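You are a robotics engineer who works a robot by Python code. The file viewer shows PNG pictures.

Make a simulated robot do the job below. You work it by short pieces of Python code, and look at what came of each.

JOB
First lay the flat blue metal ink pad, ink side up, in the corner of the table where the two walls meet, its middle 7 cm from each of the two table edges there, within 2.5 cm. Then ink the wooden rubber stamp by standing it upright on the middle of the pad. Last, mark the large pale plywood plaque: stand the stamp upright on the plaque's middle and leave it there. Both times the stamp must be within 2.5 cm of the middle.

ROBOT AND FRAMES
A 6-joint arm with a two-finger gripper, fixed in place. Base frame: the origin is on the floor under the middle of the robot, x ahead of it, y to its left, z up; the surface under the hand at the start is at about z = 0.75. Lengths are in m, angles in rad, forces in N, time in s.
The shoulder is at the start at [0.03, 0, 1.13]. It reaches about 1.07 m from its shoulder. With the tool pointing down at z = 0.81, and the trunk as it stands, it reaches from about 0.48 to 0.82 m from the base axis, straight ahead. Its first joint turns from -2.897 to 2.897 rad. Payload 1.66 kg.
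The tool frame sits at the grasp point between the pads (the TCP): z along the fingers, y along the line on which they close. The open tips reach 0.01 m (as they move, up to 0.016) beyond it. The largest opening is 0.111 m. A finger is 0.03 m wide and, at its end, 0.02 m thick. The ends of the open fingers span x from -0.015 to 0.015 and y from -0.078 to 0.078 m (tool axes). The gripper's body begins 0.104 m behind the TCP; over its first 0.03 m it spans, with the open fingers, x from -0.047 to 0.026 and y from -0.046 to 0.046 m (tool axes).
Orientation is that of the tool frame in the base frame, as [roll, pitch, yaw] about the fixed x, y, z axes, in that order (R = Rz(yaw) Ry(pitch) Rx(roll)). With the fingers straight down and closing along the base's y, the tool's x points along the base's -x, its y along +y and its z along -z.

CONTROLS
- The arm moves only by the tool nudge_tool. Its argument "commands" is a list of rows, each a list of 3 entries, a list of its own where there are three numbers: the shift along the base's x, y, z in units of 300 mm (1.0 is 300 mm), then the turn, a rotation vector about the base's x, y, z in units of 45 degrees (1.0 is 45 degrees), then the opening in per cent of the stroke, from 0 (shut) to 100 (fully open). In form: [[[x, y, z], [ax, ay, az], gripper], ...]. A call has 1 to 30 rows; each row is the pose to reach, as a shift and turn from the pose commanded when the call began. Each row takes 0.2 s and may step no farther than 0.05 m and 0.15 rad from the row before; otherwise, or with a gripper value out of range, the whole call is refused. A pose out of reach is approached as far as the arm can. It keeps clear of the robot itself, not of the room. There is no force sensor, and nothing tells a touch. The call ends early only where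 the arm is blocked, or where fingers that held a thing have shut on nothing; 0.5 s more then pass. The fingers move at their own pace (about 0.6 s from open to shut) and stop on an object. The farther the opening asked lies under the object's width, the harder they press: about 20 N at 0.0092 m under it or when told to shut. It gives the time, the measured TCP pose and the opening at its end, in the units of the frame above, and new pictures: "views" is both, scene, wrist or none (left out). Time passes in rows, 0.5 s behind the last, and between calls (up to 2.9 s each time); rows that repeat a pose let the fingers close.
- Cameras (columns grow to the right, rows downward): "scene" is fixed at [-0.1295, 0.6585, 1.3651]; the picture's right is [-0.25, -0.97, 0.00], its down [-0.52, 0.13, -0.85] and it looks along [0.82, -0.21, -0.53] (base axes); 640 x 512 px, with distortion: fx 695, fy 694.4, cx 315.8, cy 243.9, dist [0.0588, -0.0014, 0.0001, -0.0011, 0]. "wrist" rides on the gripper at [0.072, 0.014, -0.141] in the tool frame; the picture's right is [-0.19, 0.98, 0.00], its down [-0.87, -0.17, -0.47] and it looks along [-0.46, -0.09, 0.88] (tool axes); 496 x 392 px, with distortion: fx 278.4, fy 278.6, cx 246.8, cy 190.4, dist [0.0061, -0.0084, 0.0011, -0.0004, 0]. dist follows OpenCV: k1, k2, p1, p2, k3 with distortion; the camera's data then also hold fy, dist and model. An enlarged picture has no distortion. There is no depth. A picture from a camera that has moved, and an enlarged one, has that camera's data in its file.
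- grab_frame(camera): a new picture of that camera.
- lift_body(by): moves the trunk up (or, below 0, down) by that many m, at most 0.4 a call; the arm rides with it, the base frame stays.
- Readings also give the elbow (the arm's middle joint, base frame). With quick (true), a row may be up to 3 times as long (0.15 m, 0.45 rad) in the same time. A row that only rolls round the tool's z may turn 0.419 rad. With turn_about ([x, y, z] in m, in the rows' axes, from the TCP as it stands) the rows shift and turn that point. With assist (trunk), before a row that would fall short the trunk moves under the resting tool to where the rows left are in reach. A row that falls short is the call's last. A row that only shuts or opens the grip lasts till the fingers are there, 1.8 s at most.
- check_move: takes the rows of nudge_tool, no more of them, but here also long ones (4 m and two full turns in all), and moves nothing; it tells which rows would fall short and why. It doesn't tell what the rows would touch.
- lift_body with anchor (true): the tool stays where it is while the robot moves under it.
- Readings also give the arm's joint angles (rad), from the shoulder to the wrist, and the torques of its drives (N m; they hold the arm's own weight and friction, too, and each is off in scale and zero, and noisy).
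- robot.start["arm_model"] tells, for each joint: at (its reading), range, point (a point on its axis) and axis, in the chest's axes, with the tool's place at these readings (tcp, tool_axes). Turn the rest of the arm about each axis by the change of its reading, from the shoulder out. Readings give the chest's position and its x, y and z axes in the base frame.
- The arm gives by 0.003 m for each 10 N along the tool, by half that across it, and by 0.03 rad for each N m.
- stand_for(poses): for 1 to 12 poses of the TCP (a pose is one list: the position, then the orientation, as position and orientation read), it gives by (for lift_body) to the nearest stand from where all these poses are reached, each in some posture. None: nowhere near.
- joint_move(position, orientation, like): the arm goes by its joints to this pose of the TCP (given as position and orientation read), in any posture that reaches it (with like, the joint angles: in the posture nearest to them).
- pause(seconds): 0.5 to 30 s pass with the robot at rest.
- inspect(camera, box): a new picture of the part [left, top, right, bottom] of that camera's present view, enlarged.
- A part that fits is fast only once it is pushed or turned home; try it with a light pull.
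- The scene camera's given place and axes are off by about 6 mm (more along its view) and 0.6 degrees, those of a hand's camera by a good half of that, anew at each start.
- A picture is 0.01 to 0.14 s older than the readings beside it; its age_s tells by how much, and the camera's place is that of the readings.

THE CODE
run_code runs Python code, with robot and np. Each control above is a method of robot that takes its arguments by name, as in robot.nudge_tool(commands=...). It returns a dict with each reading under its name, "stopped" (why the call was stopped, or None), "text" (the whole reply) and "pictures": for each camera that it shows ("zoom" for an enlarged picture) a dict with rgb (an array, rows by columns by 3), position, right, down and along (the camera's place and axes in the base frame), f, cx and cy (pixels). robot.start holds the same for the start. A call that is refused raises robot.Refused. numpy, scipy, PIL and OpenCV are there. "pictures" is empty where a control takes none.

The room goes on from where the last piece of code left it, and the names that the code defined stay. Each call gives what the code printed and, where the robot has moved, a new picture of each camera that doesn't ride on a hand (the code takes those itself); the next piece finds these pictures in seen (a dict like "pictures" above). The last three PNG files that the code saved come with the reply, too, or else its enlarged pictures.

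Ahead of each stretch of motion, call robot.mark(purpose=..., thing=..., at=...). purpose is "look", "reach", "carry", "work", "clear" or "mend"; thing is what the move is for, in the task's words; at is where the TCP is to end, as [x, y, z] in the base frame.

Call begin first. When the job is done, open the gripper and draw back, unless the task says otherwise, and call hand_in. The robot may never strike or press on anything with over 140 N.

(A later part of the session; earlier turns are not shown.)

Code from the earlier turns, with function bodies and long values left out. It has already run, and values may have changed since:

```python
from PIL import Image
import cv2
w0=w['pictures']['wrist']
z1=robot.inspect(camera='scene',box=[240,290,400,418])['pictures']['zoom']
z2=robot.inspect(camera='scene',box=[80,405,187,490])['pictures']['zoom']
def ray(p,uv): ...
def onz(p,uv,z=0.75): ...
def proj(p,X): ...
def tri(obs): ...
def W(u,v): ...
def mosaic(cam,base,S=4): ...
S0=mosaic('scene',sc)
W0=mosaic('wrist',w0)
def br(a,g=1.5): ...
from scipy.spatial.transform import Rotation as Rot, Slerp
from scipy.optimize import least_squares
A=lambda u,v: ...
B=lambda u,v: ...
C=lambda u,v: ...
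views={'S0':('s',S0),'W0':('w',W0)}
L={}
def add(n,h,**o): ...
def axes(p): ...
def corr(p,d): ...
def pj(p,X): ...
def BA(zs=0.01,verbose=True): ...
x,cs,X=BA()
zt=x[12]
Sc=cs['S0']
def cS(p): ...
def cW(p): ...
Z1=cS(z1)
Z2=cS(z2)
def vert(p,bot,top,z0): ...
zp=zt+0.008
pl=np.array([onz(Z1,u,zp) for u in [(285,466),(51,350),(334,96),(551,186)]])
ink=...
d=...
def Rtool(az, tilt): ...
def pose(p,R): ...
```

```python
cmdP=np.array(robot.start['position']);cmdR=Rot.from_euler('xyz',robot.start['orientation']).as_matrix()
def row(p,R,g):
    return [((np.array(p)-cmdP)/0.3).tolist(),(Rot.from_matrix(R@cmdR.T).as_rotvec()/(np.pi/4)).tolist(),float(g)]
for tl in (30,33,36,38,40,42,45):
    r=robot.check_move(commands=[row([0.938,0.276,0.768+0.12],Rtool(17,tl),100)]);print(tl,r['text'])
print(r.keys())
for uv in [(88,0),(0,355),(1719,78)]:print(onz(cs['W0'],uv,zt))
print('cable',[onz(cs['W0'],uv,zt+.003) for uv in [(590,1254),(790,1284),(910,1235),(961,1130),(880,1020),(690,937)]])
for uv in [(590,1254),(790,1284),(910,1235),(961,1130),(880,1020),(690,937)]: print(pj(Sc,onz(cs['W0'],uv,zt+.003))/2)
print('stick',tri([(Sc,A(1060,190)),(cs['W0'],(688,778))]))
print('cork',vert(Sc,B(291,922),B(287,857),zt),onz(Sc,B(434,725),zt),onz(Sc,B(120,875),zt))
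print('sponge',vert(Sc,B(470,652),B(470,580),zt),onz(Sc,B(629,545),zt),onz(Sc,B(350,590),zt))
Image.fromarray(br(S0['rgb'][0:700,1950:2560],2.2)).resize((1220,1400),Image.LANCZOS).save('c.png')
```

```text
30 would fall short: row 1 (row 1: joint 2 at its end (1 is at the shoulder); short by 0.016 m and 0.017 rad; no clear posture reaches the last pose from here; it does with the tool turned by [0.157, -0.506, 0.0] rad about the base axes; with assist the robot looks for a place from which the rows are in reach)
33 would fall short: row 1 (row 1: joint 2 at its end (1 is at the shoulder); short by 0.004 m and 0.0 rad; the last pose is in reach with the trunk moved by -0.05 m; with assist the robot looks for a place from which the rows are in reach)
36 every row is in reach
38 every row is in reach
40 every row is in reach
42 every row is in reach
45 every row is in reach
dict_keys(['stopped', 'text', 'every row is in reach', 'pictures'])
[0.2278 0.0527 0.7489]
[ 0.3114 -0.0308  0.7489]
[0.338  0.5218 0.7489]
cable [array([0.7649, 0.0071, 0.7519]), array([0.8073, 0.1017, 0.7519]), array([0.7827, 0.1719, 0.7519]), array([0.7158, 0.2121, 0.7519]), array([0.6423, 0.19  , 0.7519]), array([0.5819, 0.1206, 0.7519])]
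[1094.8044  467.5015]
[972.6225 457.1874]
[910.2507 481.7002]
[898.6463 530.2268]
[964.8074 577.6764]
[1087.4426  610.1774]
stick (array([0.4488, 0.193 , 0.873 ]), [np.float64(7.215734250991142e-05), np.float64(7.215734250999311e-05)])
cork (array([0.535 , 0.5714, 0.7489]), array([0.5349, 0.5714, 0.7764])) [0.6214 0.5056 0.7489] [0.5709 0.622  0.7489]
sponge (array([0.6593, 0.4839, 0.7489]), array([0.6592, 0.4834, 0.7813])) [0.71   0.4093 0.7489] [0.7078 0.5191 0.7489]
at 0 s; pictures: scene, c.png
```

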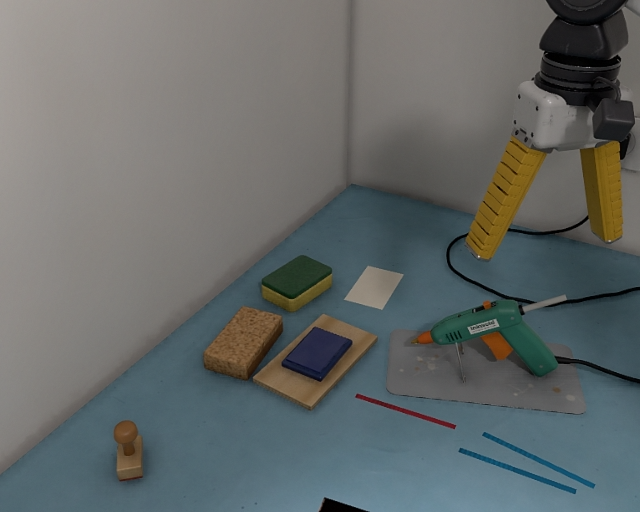

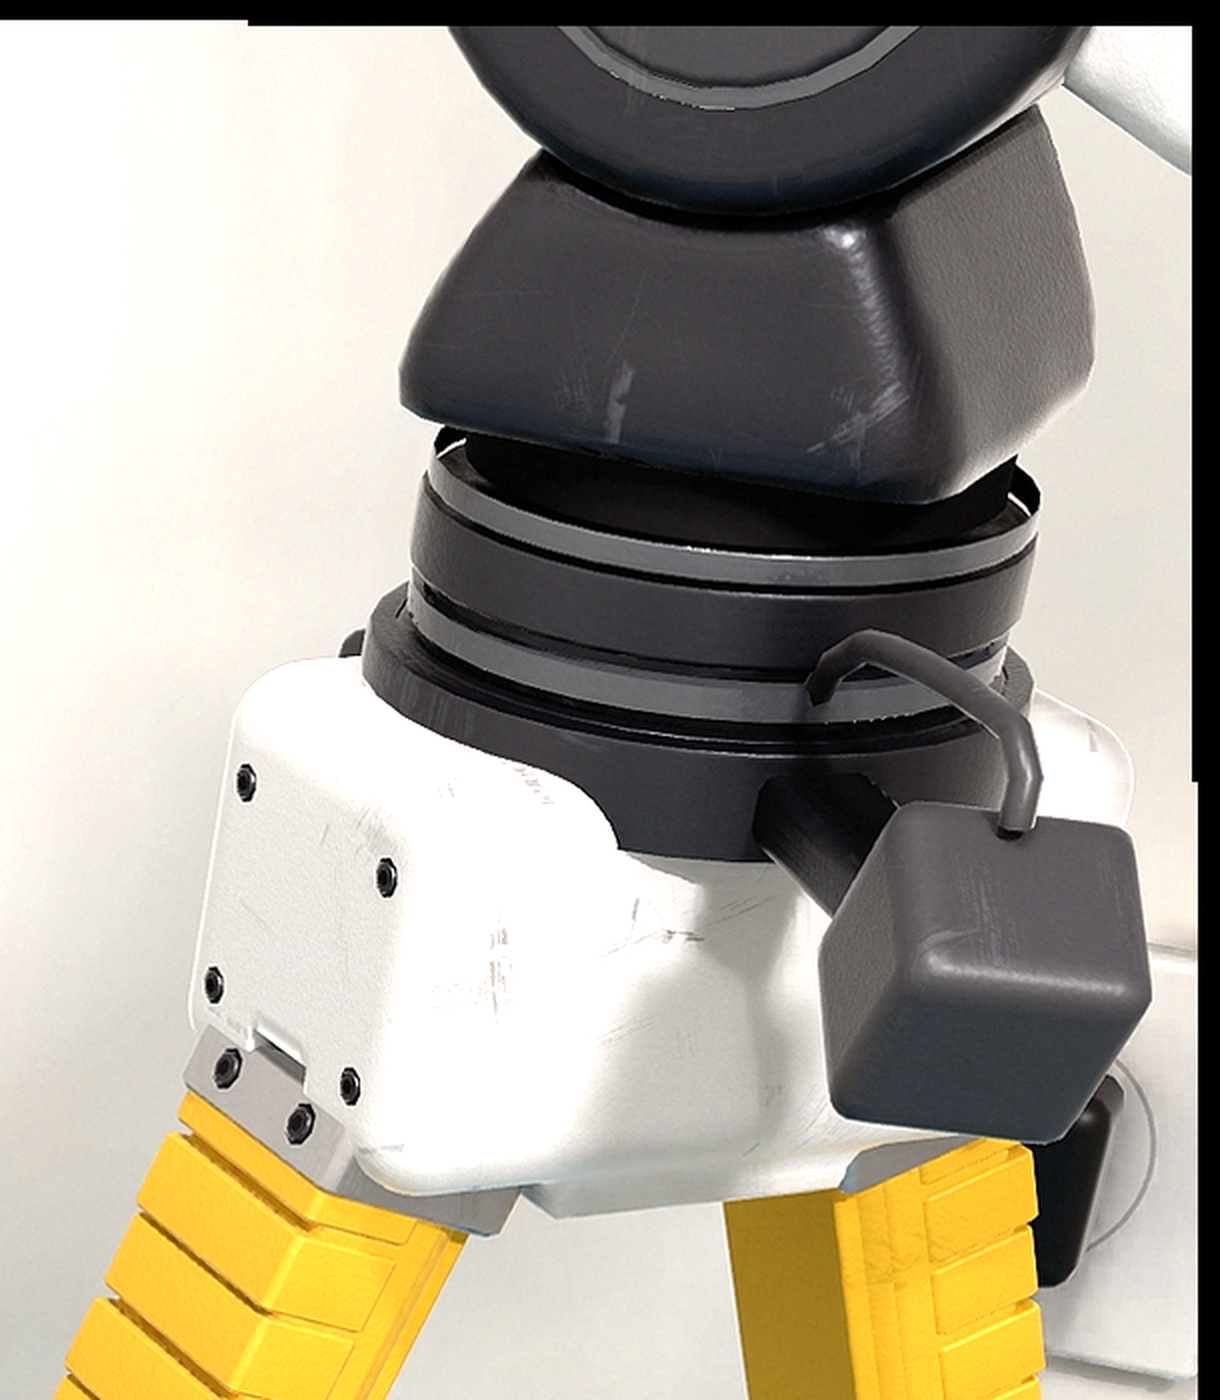

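```python
from scipy.interpolate import BSpline
cmdG=100.
def plan(pts,R1=None,g1=None,vmax=0.04,wmax=0.12,nmin=3,rspan=(0,1),gspan=(0,1)):
    P=np.array([cmdP]+[np.array(p,float) for p in pts]);R1=cmdR if R1 is None else R1;g1=cmdG if g1 is None else g1
    k=min(2,len(P)-1);kn=np.r_[[0]*k,np.linspace(0,1,len(P)-k+1),[1]*k]
    D=BSpline(kn,P,k)(np.linspace(0,1,600));s=np.r_[0,np.cumsum(np.linalg.norm(np.diff(D,axis=0),axis=1))+1e-9*np.arange(1,600)]
    rv=Rot.from_matrix(R1@cmdR.T).as_rotvec()
    for n in range(nmin,31):
        t=(np.arange(n)+.5)/n;v=np.minimum(1,np.minimum(t,1-t)/0.25);u=np.cumsum(v)/v.sum()
        Q=np.stack([np.interp(u*s[-1],s,D[:,i]) for i in range(3)],1)
        ur=np.clip((u-rspan[0])/(rspan[1]-rspan[0]),0,1);ug=np.clip((u-gspan[0])/(gspan[1]-gspan[0]),0,1)
        if np.diff(np.r_[0,u]).max()*s[-1]<=vmax and np.diff(np.r_[0,ur]).max()*np.linalg.norm(rv)<=wmax:break
    return [(q,Rot.from_rotvec(rv*a).as_matrix()@cmdR,cmdG+(g1-cmdG)*b) for q,a,b in zip(Q,ur,ug)]
def go(tr,views=None,check=True):
    global cmdP,cmdR,cmdG,last
    rows=[row(*t) for t in tr]
    if check:
        c=robot.check_move(commands=rows)
        if 'every row' not in c['text']: raise Exception(c['text'])
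    r=robot.nudge_tool(commands=rows,**({'views':views} if views else {}))
    cmdP,cmdR,cmdG=np.array(tr[-1][0]),tr[-1][1],tr[-1][2];last=r
    Rm=Rot.from_euler('xyz',r['orientation']).as_matrix()
    print(len(rows),'rows; stopped',r['stopped'],'pos',r['position'],'err',np.array(r['position'])-cmdP,'rot err',Rot.from_matrix(Rm@cmdR.T).as_rotvec(),'w',r['width']);print('  q',r['joint angles'],'tq',r['joint torques'],'chest',r['chest position'])
    return r
TL=38
padC=np.array([0.549,0.4744]);Rp=Rtool(-44.3,TL)
robot.mark(purpose='reach',thing='blue metal ink pad',at=[0.549,0.474,0.779])
go(plan([[0.545,0.478,0.95]],Rp,68))
r=robot.lift_body(by=-0.12);cmdP=cmdP+[0,0,-0.12];print(r['text']);last=r
W1=mosaic('wrist',w0);R1_=r
Image.fromarray(br(W1['rgb'])).save('W1.png')
```

```text
12 rows; stopped None pos [0.5449, 0.4797, 0.9489] err [-0.0001  0.0017 -0.0011] rot err [-0.0034  0.0051 -0.0021] w 0.0759
  q [-0.965, 1.019, 0.0, 2.119, -0.656, 1.679, 1.703] tq [0.39, -33.42, 1.58, -11.56, -1.09, 0.0, -0.34] chest [-0.0005, -0.0001, 1.128]
t: 4.8
position: [0.5445, 0.4773, 0.8291]
orientation: [-3.138, 0.663, 2.371]
width: 0.0759
joint angles: [-0.965, 1.014, 0.0, 2.121, -0.656, 1.676, 1.702]
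joint torques: [0.71, -32.2, 1.56, -11.73, -1.02, 0.03, -0.28]
elbow: [0.2104, 0.263, 1.2063]
trunk travel left (down, up): [-0.007, 0.583]
chest position: [-0.0005, -0.0003, 1.0084]
chest axes: [[1.0, 0.0, 0.0], [0.0, 1.0, 0.0], [0.0, 0.0, 1.0]]
at 5 s; pictures: scene, W1.png
```

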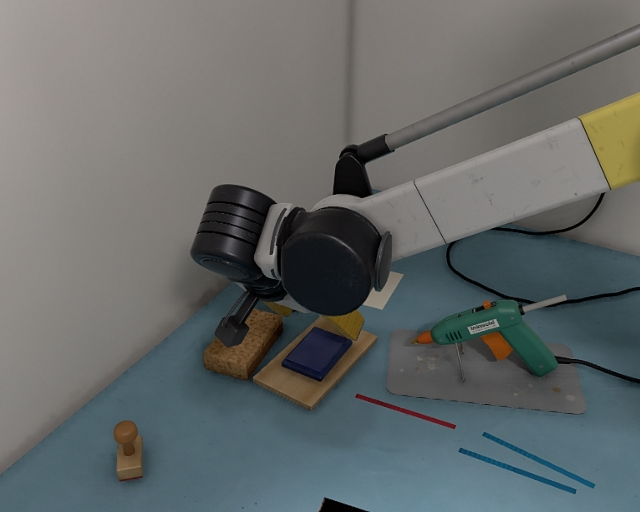

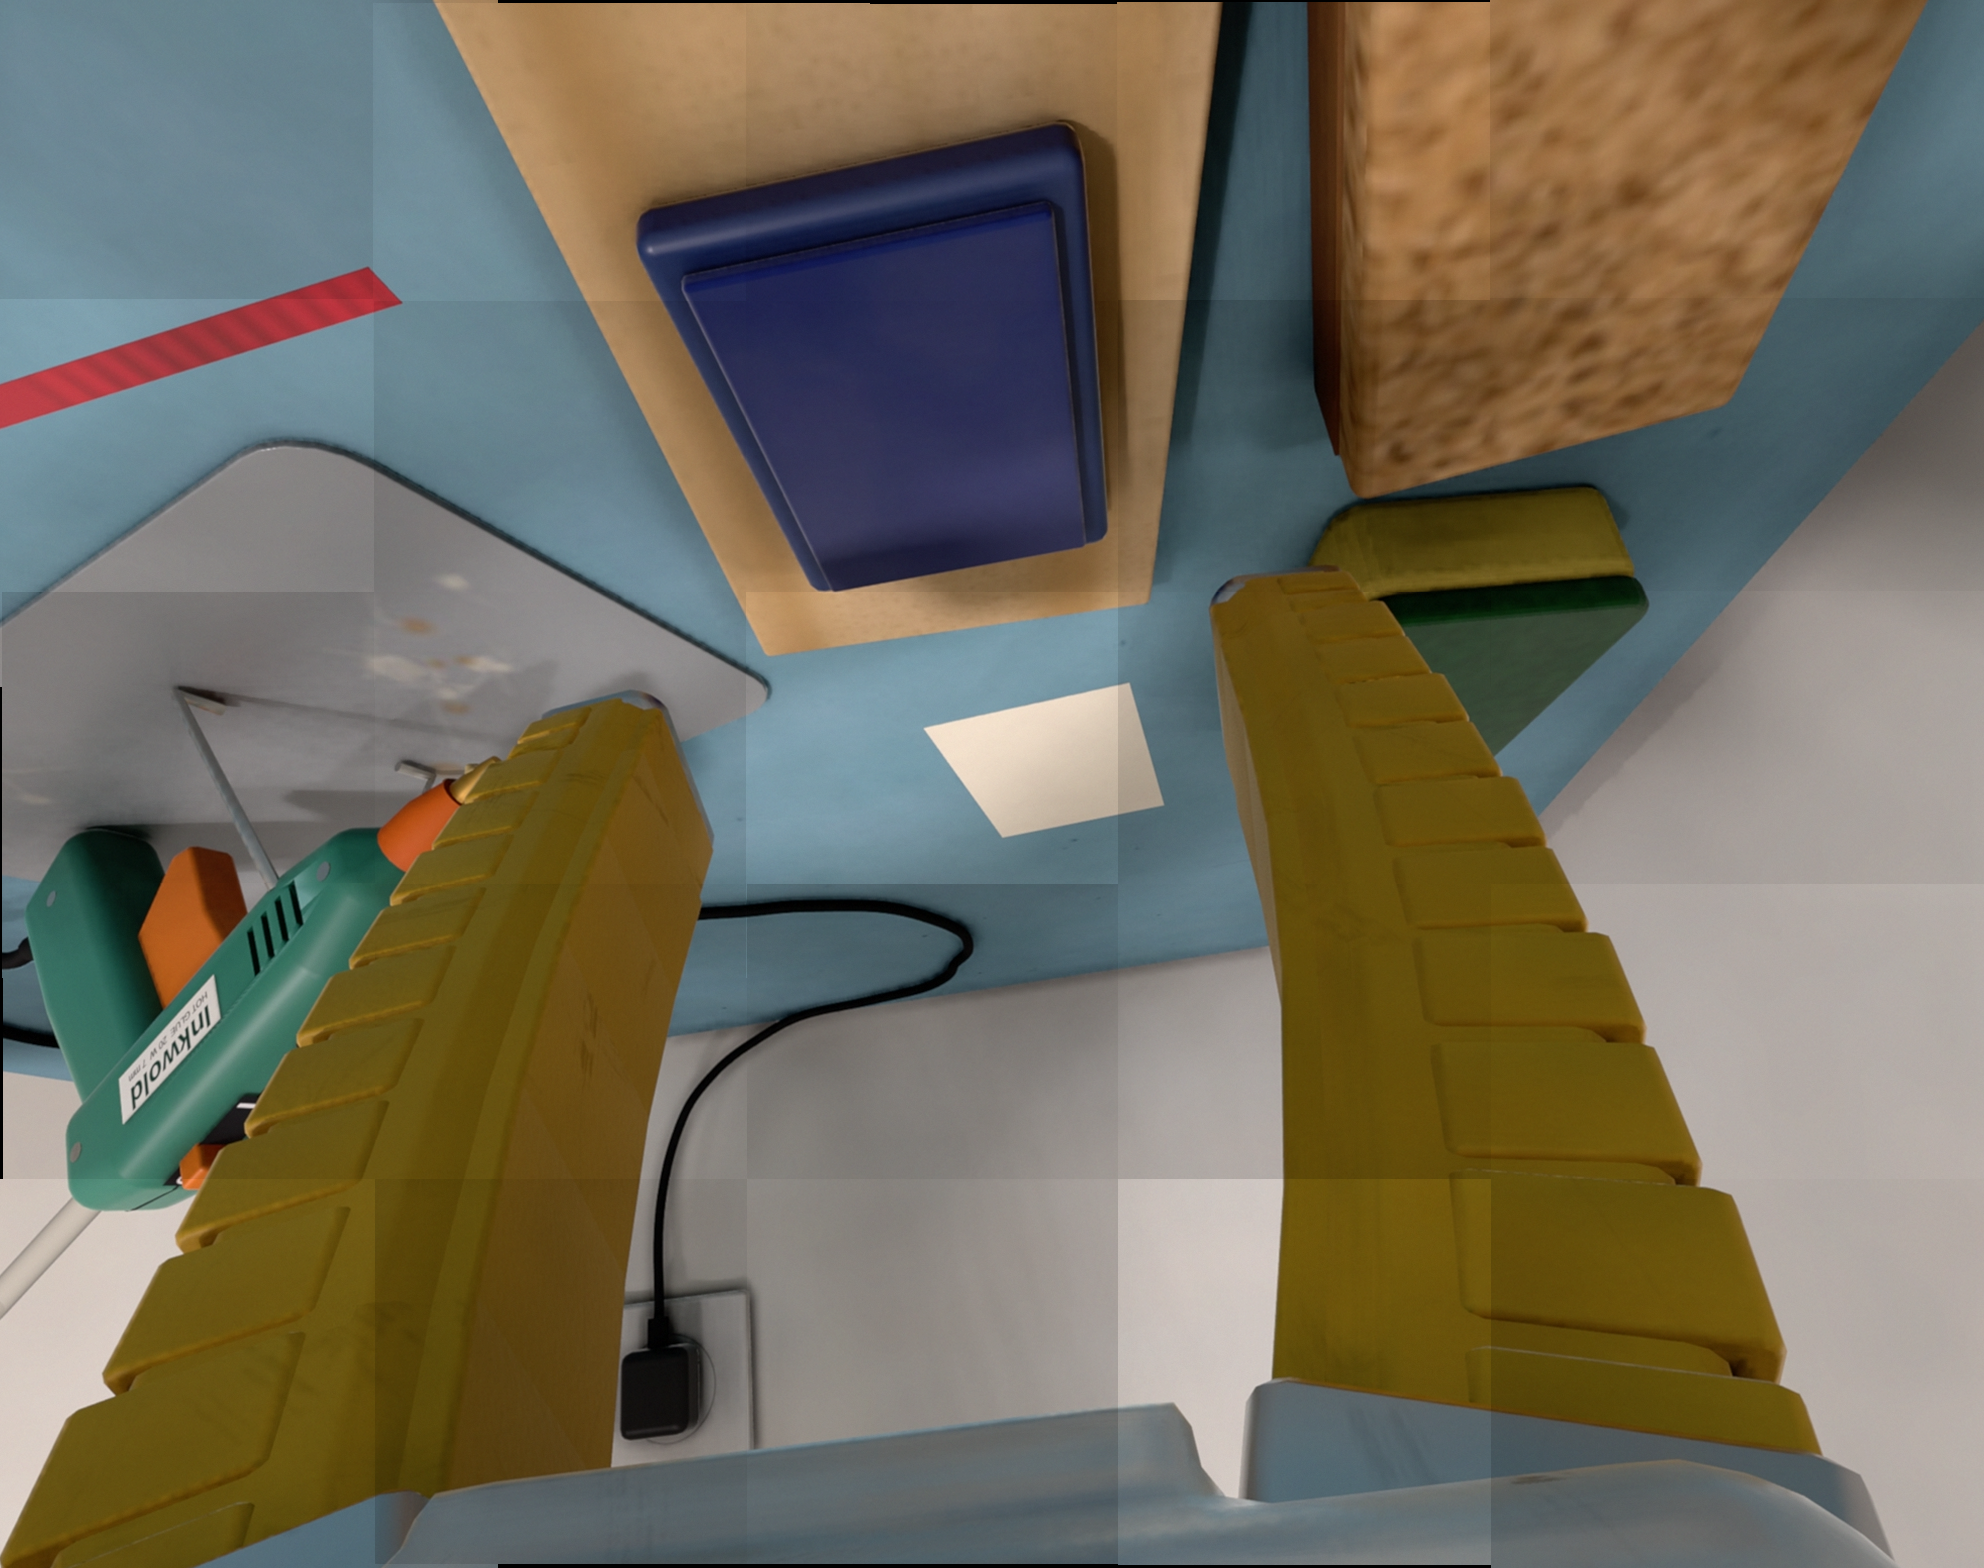

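```python
views['W1']=('w',W1)
add('card2',0.0003,W1=(924,727.5));add('card3',0.0003,W1=(1164.5,804.5));add('card1',0.0003,W1=(1002.5,837.5));add('card4',0.0003,S0=B(677.5,599.5),W1=(1129.5,682.5))
add('red3',0.0003,S0=A(220.5,589),W1=(368,266.5));add('red4',0.0003,S0=A(229,574.5),W1=(403,302.5))
add('m1',None,W1=(451,581.5));add('g1',None,W1=(75.5,1152));add('g2',None,W1=(51,898.5));add('g5',None,S0=A(563,361.5),W1=(323,871))
add('plqR',None,S0=B(812,745),W1=(767,657));add('plqF',None,S0=B(595,656),W1=(1149,603))
x,cs,X=BA();zt=x[12];Sc=cs['S0'];Wc=cs['W1'];Z1=cS(z1)
for h in (0.019,0.020,0.021):
    a=np.array([onz(Wc,u,zt+h) for u in [(683,293),(1053,217),(1087,546),(829,592)]]);d=a[2]+a[3]-a[0]-a[1];print(h,a.mean(0),np.linalg.norm(a-np.roll(a,1,0),axis=1),np.degrees(np.arctan2(d[1],d[0])))
    ink=np.array([onz(Z1,u,zt+h) for u in [(320,332),(181,277),(299,147),(434,195)]]);print('  ',ink.mean(0),np.linalg.norm(ink-np.roll(ink,1,0),axis=1))
Rm=Rot.from_euler('xyz',R1_['orientation']).as_matrix();Pm=np.array(R1_['position'])
print('cam in tool',Rm.T@(W1['position']-Pm),Rm.T@axes(W1))
R00=Rot.from_euler('xyz',robot.start['orientation']).as_matrix();print(R00.T@(W0['position']-robot.start['position']),R00.T@axes(W0))
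def ontoolx(p,uv,Pm,Rm,xx=0.015):
    o,r=ray(p,uv);o=Rm.T@(o-Pm);r=Rm.T@r;return o+r*(xx-o[0])/r[0]
for uv in [(660,712),(640,692),(545,712),(1212,603),(1235,577),(1338,568)]:print(uv,ontoolx(Wc,uv,Pm,Rm))
for uv in [(503,745),(365,775),(1383,582),(1530,555)]:print(uv,ontoolx(cs['W0'],uv,np.array(robot.start['position']),R00))
print(ontoolx(Wc,(713,848),Pm,Rm,-.015))
for n,uv in [('corner',B(708,135)),('L',B(0,723)),('R',B(1099,233)),('R2',C(1498,1053))]:print(n,onz(Sc,uv,zt))
z=robot.inspect(camera='scene',box=[265,290,372,376])['pictures']['zoom'];zc=cS(z);im=br(z['rgb'],2).copy()
for sx in (-1,1):
  for yy in (-.038,-.058):
    u=pj(zc,Pm+Rm@[sx*.015,yy,.015]);cv2.circle(im,tuple(int(round(v)) for v in u),3,(255,0,0),-1)
Image.fromarray(im).resize((1280,1024),Image.LANCZOS).save('a.png')
```

```text
cost 8.302830430260423 scene [ 0.0037  0.0004 -0.0001  0.0065  0.0025  0.0018] wrist [ 0.0041 -0.002   0.0033  0.0017  0.0043  0.0009] z 0.7500390506286663 0.002412480658238927
[[ 0.0002 -0.0002 -0.0002  0.0006  0.0003 -0.0004]
 [ 0.0001  0.      0.0003 -0.0004  0.      0.0005]]
card1 [0.7092 0.2963 0.7504] {'S0': [-0.1, 0.1], 'W0': [-0.2, 0.0], 'W1': [0.0, -0.1]}
card2 [0.6312 0.3591 0.7503] {'S0': [-0.5, 0.1], 'W0': [-0.1, 0.2], 'W1': [-0.2, 0.2]}
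card3 [0.7469 0.3433 0.7503] {'S0': [-0.5, -0.1], 'W0': [-0.2, -0.2], 'W1': [-0.2, 0.4]}
red1 [0.3971 0.3485 0.7504] {'S0': [-0.2, 0.3], 'W0': [-0.3, 0.2]}
red2 [0.3918 0.3527 0.7504] {'S0': [-0.1, 0.1], 'W0': [-0.1, 0.0]}
b1 [0.38   0.3212 0.7504] {'S0': [-0.1, 0.2], 'W0': [-0.2, 0.1]}
b2 [0.3757 0.3263 0.7503] {'S0': [0.2, -0.3], 'W0': [0.3, -0.2]}
b3 [0.2841 0.2401 0.7504] {'S0': [-0.3, 0.1], 'W0': [-0.3, 0.0]}
b4 [0.2798 0.2451 0.7503] {'S0': [-0.4, -0.3], 'W0': [-0.4, -0.3]}
b5 [0.365  0.3584 0.7504] {'S0': [-0.1, 0.1], 'W0': [-0.2, 0.0]}
b6 [0.3598 0.3628 0.7503] {'S0': [0.2, -0.1], 'W0': [0.2, -0.0]}
b7 [0.283  0.2632 0.7504] {'S0': [-0.2, 0.2], 'W0': [-0.2, 0.1]}
b8 [0.2778 0.2677 0.7503] {'S0': [-0.4, -0.2], 'W0': [-0.4, -0.2]}
m1 [0.4998 0.3782 0.7525] {'S0': [0.4, 0.3], 'W0': [0.4, 0.0], 'W1': [0.2, 0.1]}
m2 [0.425  0.2573 0.752 ] {'S0': [0.2, 0.1], 'W0': [0.2, 0.1]}
m3 [0.4195 0.2047 0.7528] {'S0': [0.6, 0.1], 'W0': [0.6, 0.2]}
m4 [0.4036 0.1951 0.7523] {'S0': [0.4, 0.0], 'W0': [0.4, 0.1]}
g1 [0.4582 0.2587 0.8458] {'S0': [0.2, -0.1], 'W0': [0.2, -0.0], 'W1': [0.0, -0.0]}
g2 [0.4419 0.2166 0.7742] {'S0': [0.2, -0.6], 'W0': [0.1, -0.6], 'W1': [0.1, -0.2]}
g3 [0.4935 0.3097 0.8324] {'S0': [-0.0, -0.0], 'W0': [-0.0, -0.0]}
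g4 [0.4787 0.2741 0.8546] {'S0': [0.2, 0.1], 'W0': [0.2, 0.1]}
card4 [0.6689 0.4059 0.7503] {'S0': [-0.2, 0.2], 'W1': [-0.0, 0.3]}
red3 [0.4705 0.4504 0.7504] {'S0': [0.3, -0.1], 'W1': [0.1, -0.2]}
red4 [0.476  0.4459 0.7503] {'S0': [0.2, -0.3], 'W1': [-0.0, -0.1]}
g5 [0.4896 0.3334 0.8014] {'S0': [-0.0, 0.5], 'W1': [0.1, 0.3]}
plqR [0.5659 0.3886 0.7591] {'S0': [0.0, -0.1], 'W1': [-0.0, -0.0]}
plqF [0.6333 0.4473 0.7585] {'S0': [-0.1, -0.4], 'W1': [-0.2, -0.2]}
0.019 [0.5485 0.476  0.769 ] [0.0757 0.0507 0.076  0.0514] -44.84152729522923
   [0.5493 0.4778 0.769 ] [0.0771 0.0515 0.0766 0.0518]
0.02 [0.5478 0.4769 0.77  ] [0.0751 0.0503 0.0754 0.051 ] -44.84152729522931
   [0.5482 0.4781 0.77  ] [0.077  0.0514 0.0764 0.0517]
0.021 [0.547  0.4778 0.771 ] [0.0745 0.0499 0.0748 0.0506] -44.841527295229284
   [0.5471 0.4784 0.771 ] [0.0768 0.0513 0.0763 0.0516]
cam in tool [ 0.0717  0.0153 -0.1411] [[-0.1891 -0.8655 -0.4638]
 [ 0.982  -0.1675 -0.0878]
 [-0.0017 -0.472   0.8816]]
[ 0.0706  0.0142 -0.1395] [[-0.187  -0.8653 -0.4651]
 [ 0.9824 -0.1647 -0.0885]
 [ 0.     -0.4735  0.8808]]
(660, 712) [ 0.015  -0.0361  0.0008]
(640, 692) [ 0.015  -0.0414  0.0096]
(545, 712) [ 0.015  -0.0555  0.0086]
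(1212, 603) [0.015  0.04   0.0041]
(1235, 577) [0.015  0.0447 0.0121]
(1338, 568) [0.015  0.0579 0.0085]
(503, 745) [ 0.015  -0.0577 -0.0023]
(365, 775) [ 0.015  -0.0765 -0.0043]
(1383, 582) [0.015  0.06   0.0003]
(1530, 555) [0.015  0.0784 0.0006]
[-0.015  -0.0409  0.014 ]
corner [1.0331 0.283  0.75  ]
L [0.6587 0.656  0.75  ]
R [0.8929 0.1383 0.75  ]
R2 [ 0.6643 -0.0916  0.75  ]
at 5 s; pictures: a.png
```

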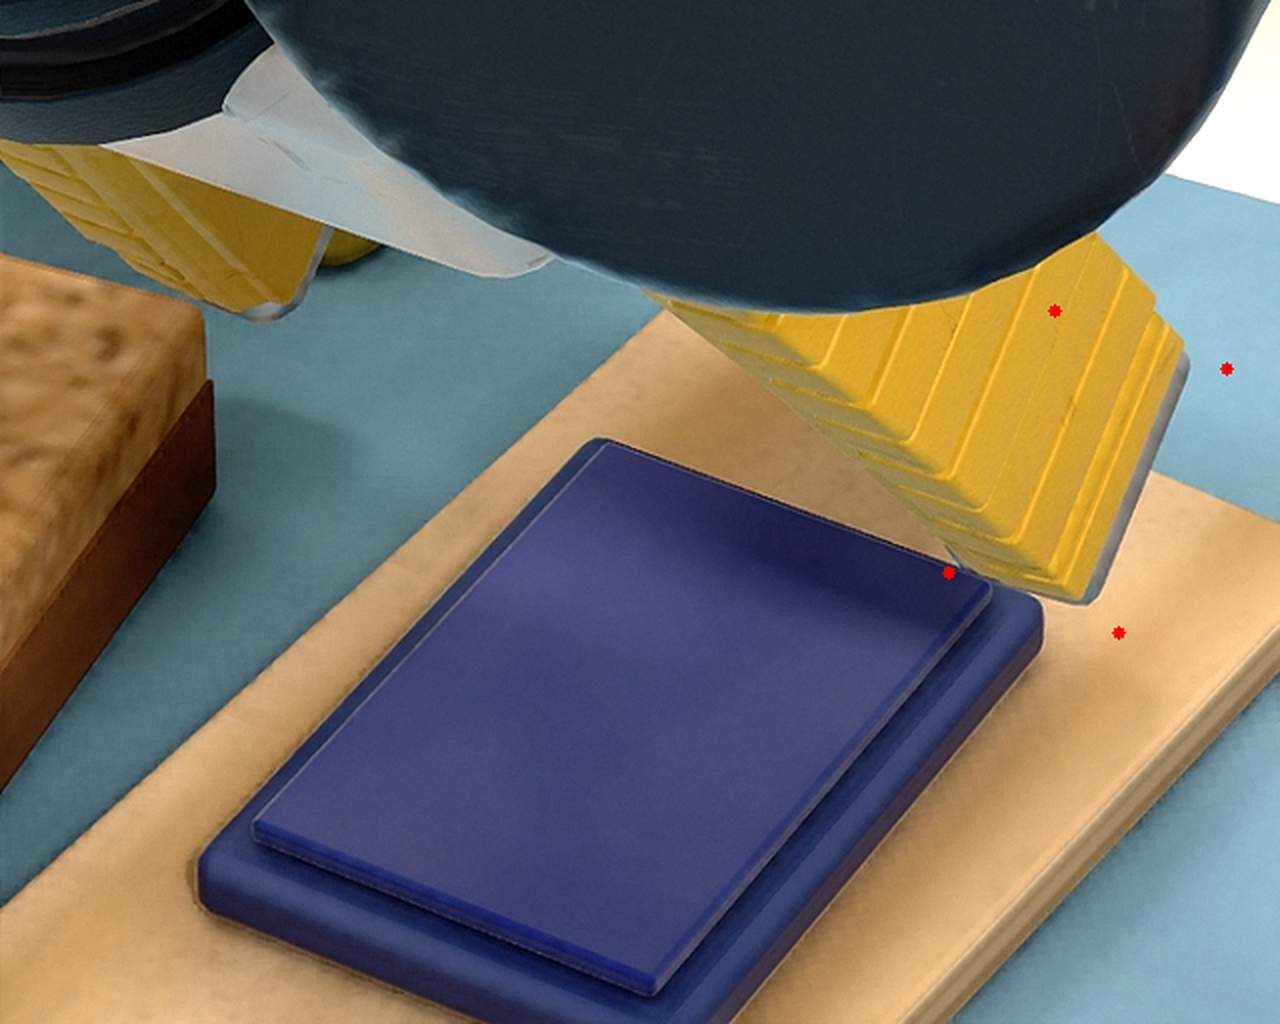

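```python
for a,b in [((268,318),(1228,583)),((243,312),(1240,578)),((957,562),(650,697)),((1085,602),(543,712)),((1068,597),(533,722))]:
    P,e=tri([(zc,W(*a)),(Wc,b)]);print(P,np.array(e),Rm.T@(P-Pm),P-Pm)
for u in [(285,466),(51,350),(334,96),(551,186)]:print(onz(Z1,u,zt+.008))
```

```text
[0.5706 0.5125 0.8122] [0.0003 0.0003] [0.015  0.0434 0.0096] [ 0.0261  0.0352 -0.0169]
[0.5698 0.5153 0.8136] [0.0007 0.0007] [0.0161 0.0449 0.0069] [ 0.0253  0.038  -0.0155]
[0.5126 0.452  0.8127] [0.0003 0.0003] [ 0.0142 -0.0404  0.0098] [-0.0319 -0.0253 -0.0164]
[0.5011 0.4417 0.8135] [0.0004 0.0004] [ 0.0146 -0.0557  0.0087] [-0.0434 -0.0356 -0.0156]
[0.499  0.4442 0.8166] [0.0003 0.0003] [ 0.0153 -0.0554  0.0042] [-0.0455 -0.0331 -0.0125]
[0.461  0.5084 0.758 ]
[0.5286 0.5677 0.758 ]
[0.6333 0.447  0.758 ]
[0.5663 0.3883 0.758 ]
at 5 s; pictures: none, as the robot has not moved
```

```python
def mos2(cam,base): return mosaic(cam,base,S=2)
def zoomw(box=[110,70,390,291]):
    return robot.inspect(camera='wrist',box=box)['pictures']['zoom']
go(plan([[0.5495,0.4745,0.7785]],Rtool(-44.6,TL),vmax=0.016))
z=zoomw([110,60,360,258]);Image.fromarray(br(z['rgb'])).resize((1240,980),Image.LANCZOS).rotate(180).save('a.png');zA=z
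z=robot.inspect(camera='scene',box=[265,305,372,391])['pictures']['zoom'];Image.fromarray(br(z['rgb'],2)).resize((1280,1024),Image.LANCZOS).save('b.png');zB=z
```

```text
5 rows; stopped None pos [0.5496, 0.4757, 0.7771] err [ 0.0001  0.0012 -0.0014] rot err [-0.0026  0.0014  0.0066] w 0.0759
  q [-0.958, 1.1, 0.0, 2.204, -0.658, 1.67, 1.695] tq [1.04, -33.63, 1.53, -11.49, -0.94, 0.0, -0.3] chest [-0.0005, -0.0002, 1.0083]
at 6 s; pictures: scene, a.png, b.png
```

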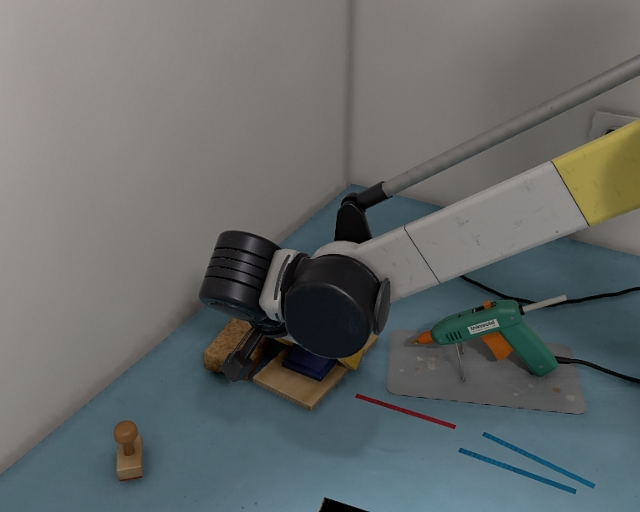

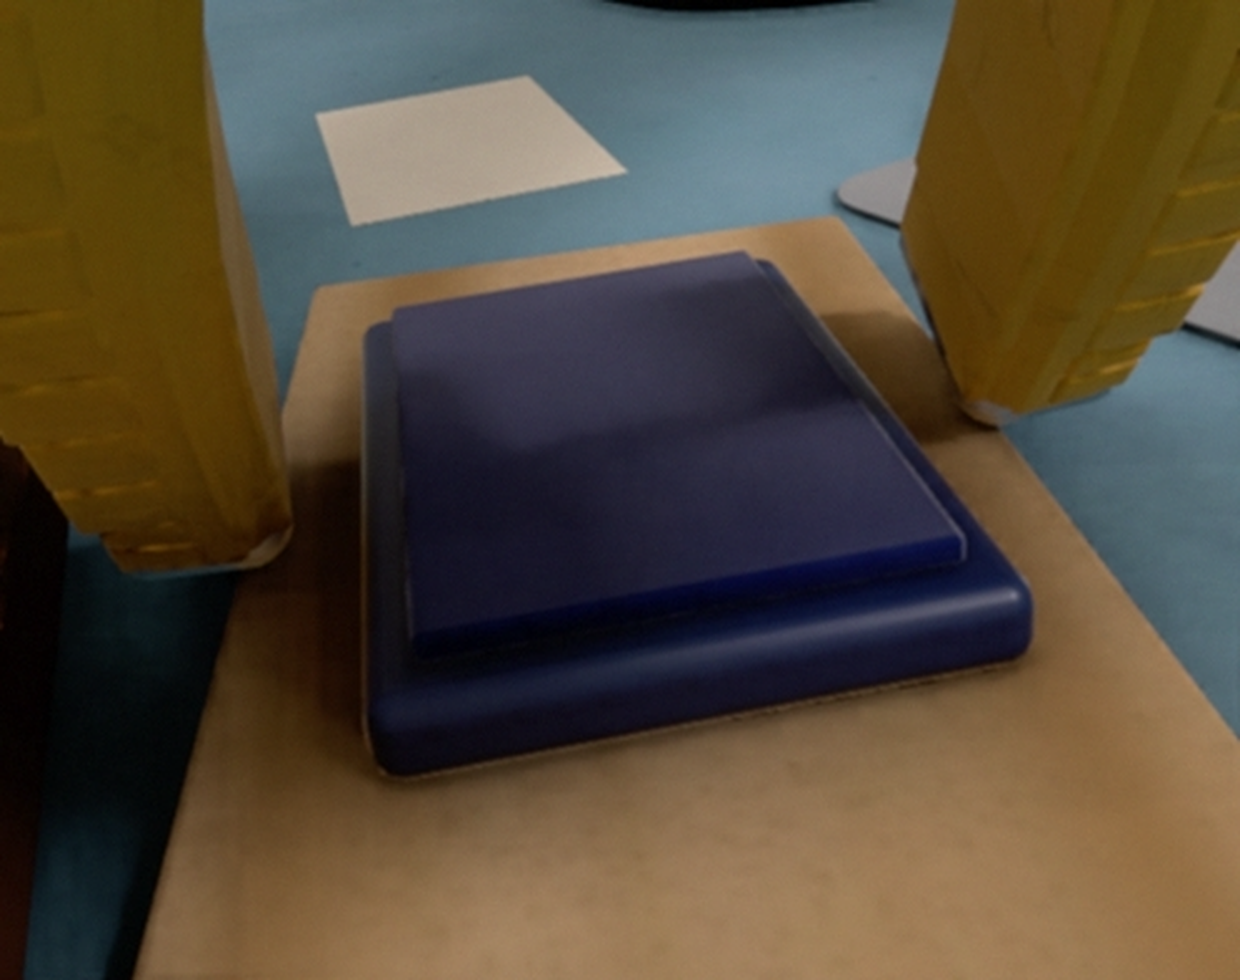

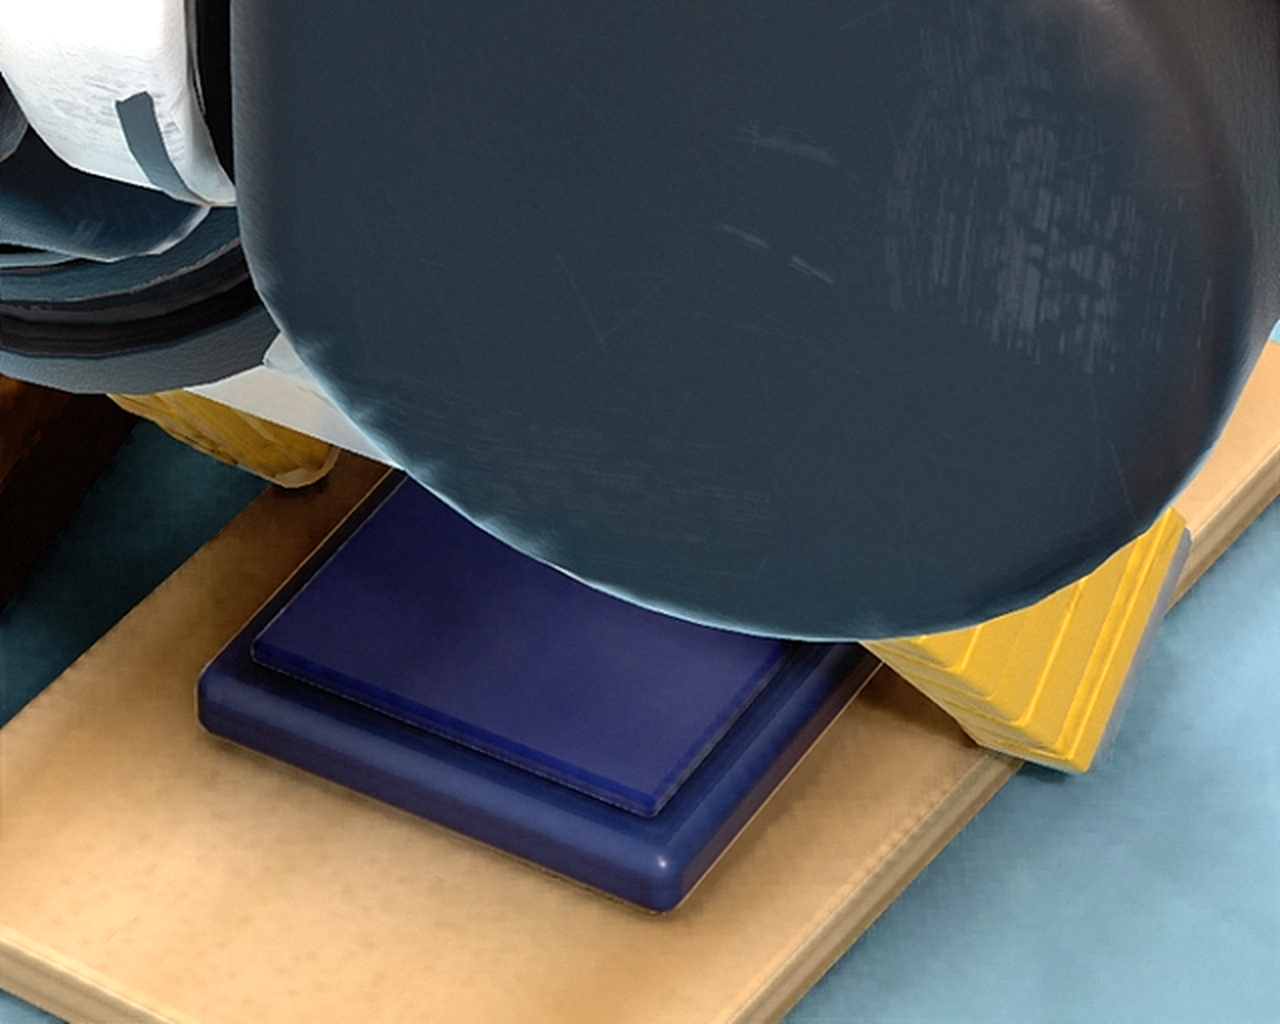

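```python
def U(u,v,s=2.5): return ((1239-u+.5)/s-.5,(979-v+.5)/s-.5)
for n,a,b in [('Lfinger',(294,488),(262,564)),('Rfinger outer',(1085,773),(1110,394)),('pad bot R',(662,912),(1025,657)),('pad bot L',(205,730),(388,773)),('ink R',(655,795),(963,535)),('ink L',(253,643),(413,632))]:
    P,e=tri([(cS(zB),W(*a)),(cW(zA),U(*b))]);print(n,P,np.array(e))
```

```text
Lfinger [0.5719 0.5104 0.7622] [0. 0.]
Rfinger outer [0.5036 0.4393 0.764 ] [0.0002 0.0002]
pad bot R [0.4956 0.488  0.7626] [0.0002 0.0002]
pad bot L [0.5345 0.5285 0.7634] [0.0004 0.0004]
ink R [0.5017 0.4872 0.7732] [0.0001 0.0001]
ink L [0.5342 0.5231 0.7746] [0.0003 0.0003]
at 6 s; pictures: none, as the robot has not moved
```

```python
go([(cmdP,cmdR,42)],check=False)
def looks(box,wbox=[110,60,360,258],g=1.8):
    global zA,zB
    zA=zoomw(wbox);Image.fromarray(br(zA['rgb'])).resize((1240,980),Image.LANCZOS).rotate(180).save('a.png')
    zB=robot.inspect(camera='scene',box=box)['pictures']['zoom'];Image.fromarray(br(zB['rgb'],g)).resize((1280,1024),Image.LANCZOS).save('b.png')
looks([265,305,372,391]);zG=zA;rG=last
```

```text
1 rows; stopped None pos [0.5496, 0.4745, 0.7795] err [0.0001 0.     0.001 ] rot err [-0.0037  0.0025 -0.0006] w 0.0573
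  q [-0.958, 1.1, 0.0, 2.201, -0.656, 1.676, 1.7] tq [0.83, -31.84, 1.46, -11.05, -0.74, 0.08, -0.27] chest [-0.0006, -0.0004, 1.0084]
at 7 s; pictures: scene, a.png, b.png
```

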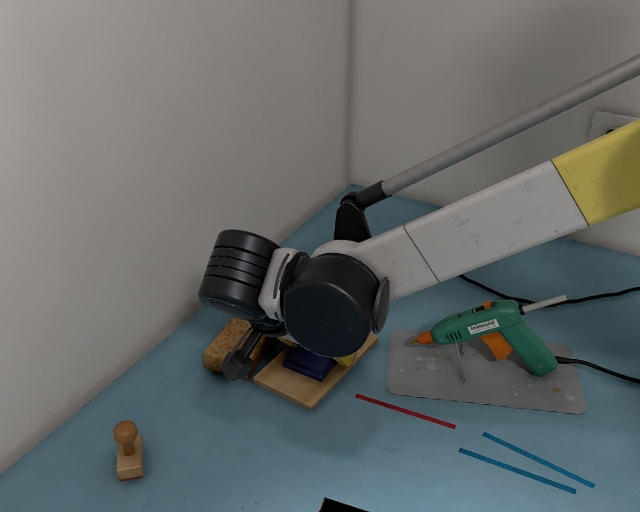

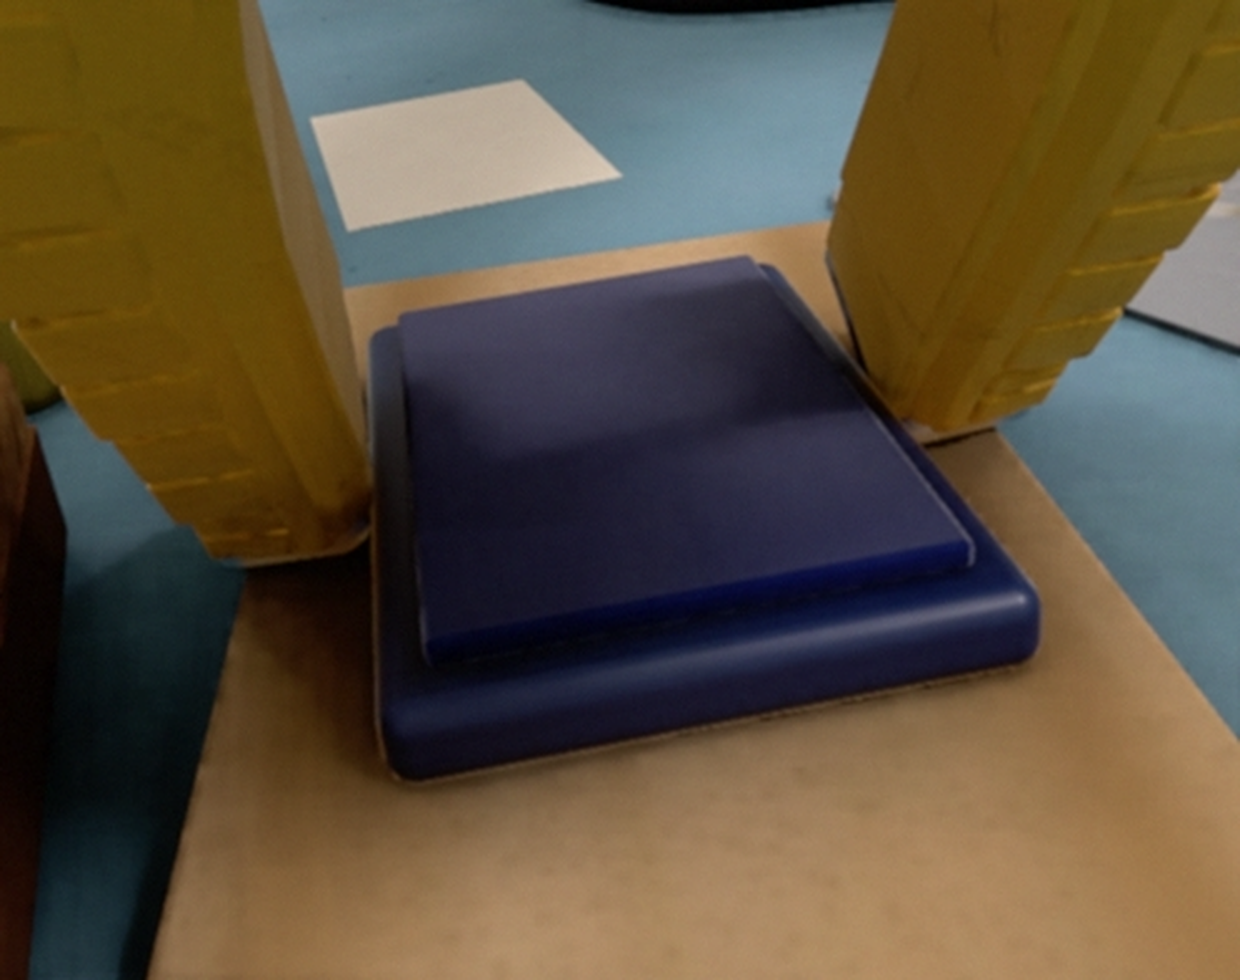

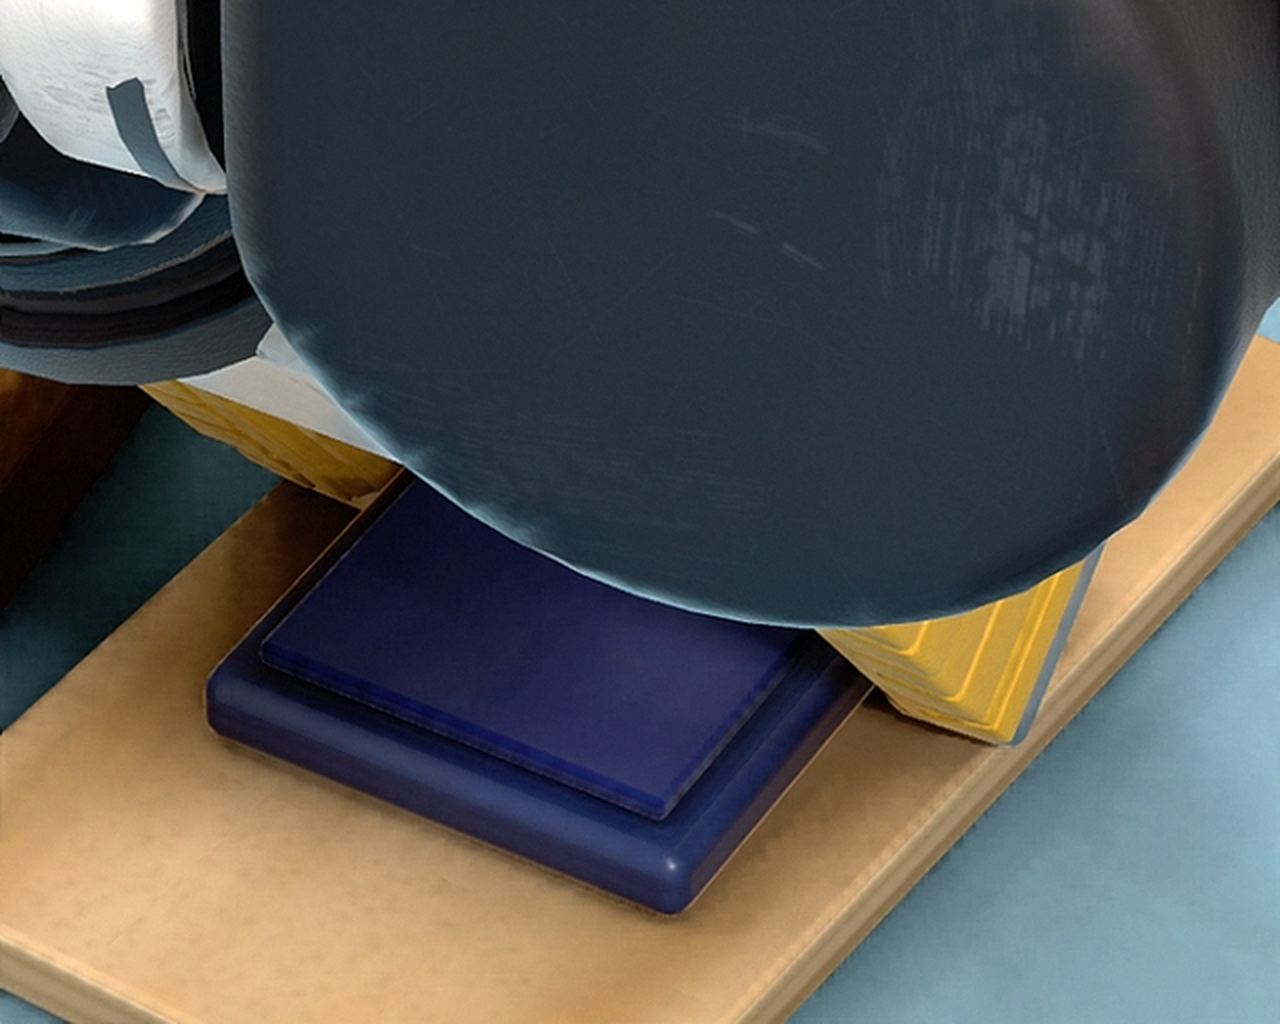

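```python
robot.mark(purpose='carry',thing='blue metal ink pad',at=[0.938,0.283,0.771])
go(plan([[0.5495,0.4745,0.815],[0.565,0.465,0.835]],vmax=0.022))
looks([275,280,382,366])
```

```text
4 rows; stopped None pos [0.5658, 0.4665, 0.8353] err [0.0008 0.0015 0.0003] rot err [-0.0031  0.002  -0.    ] w 0.0569
  q [-0.932, 1.012, 0.0, 2.101, -0.658, 1.658, 1.679] tq [0.23, -32.36, 1.55, -11.83, -1.17, 0.08, -0.25] chest [-0.0005, -0.0002, 1.0083]
at 8 s; pictures: scene, a.png, b.png
```

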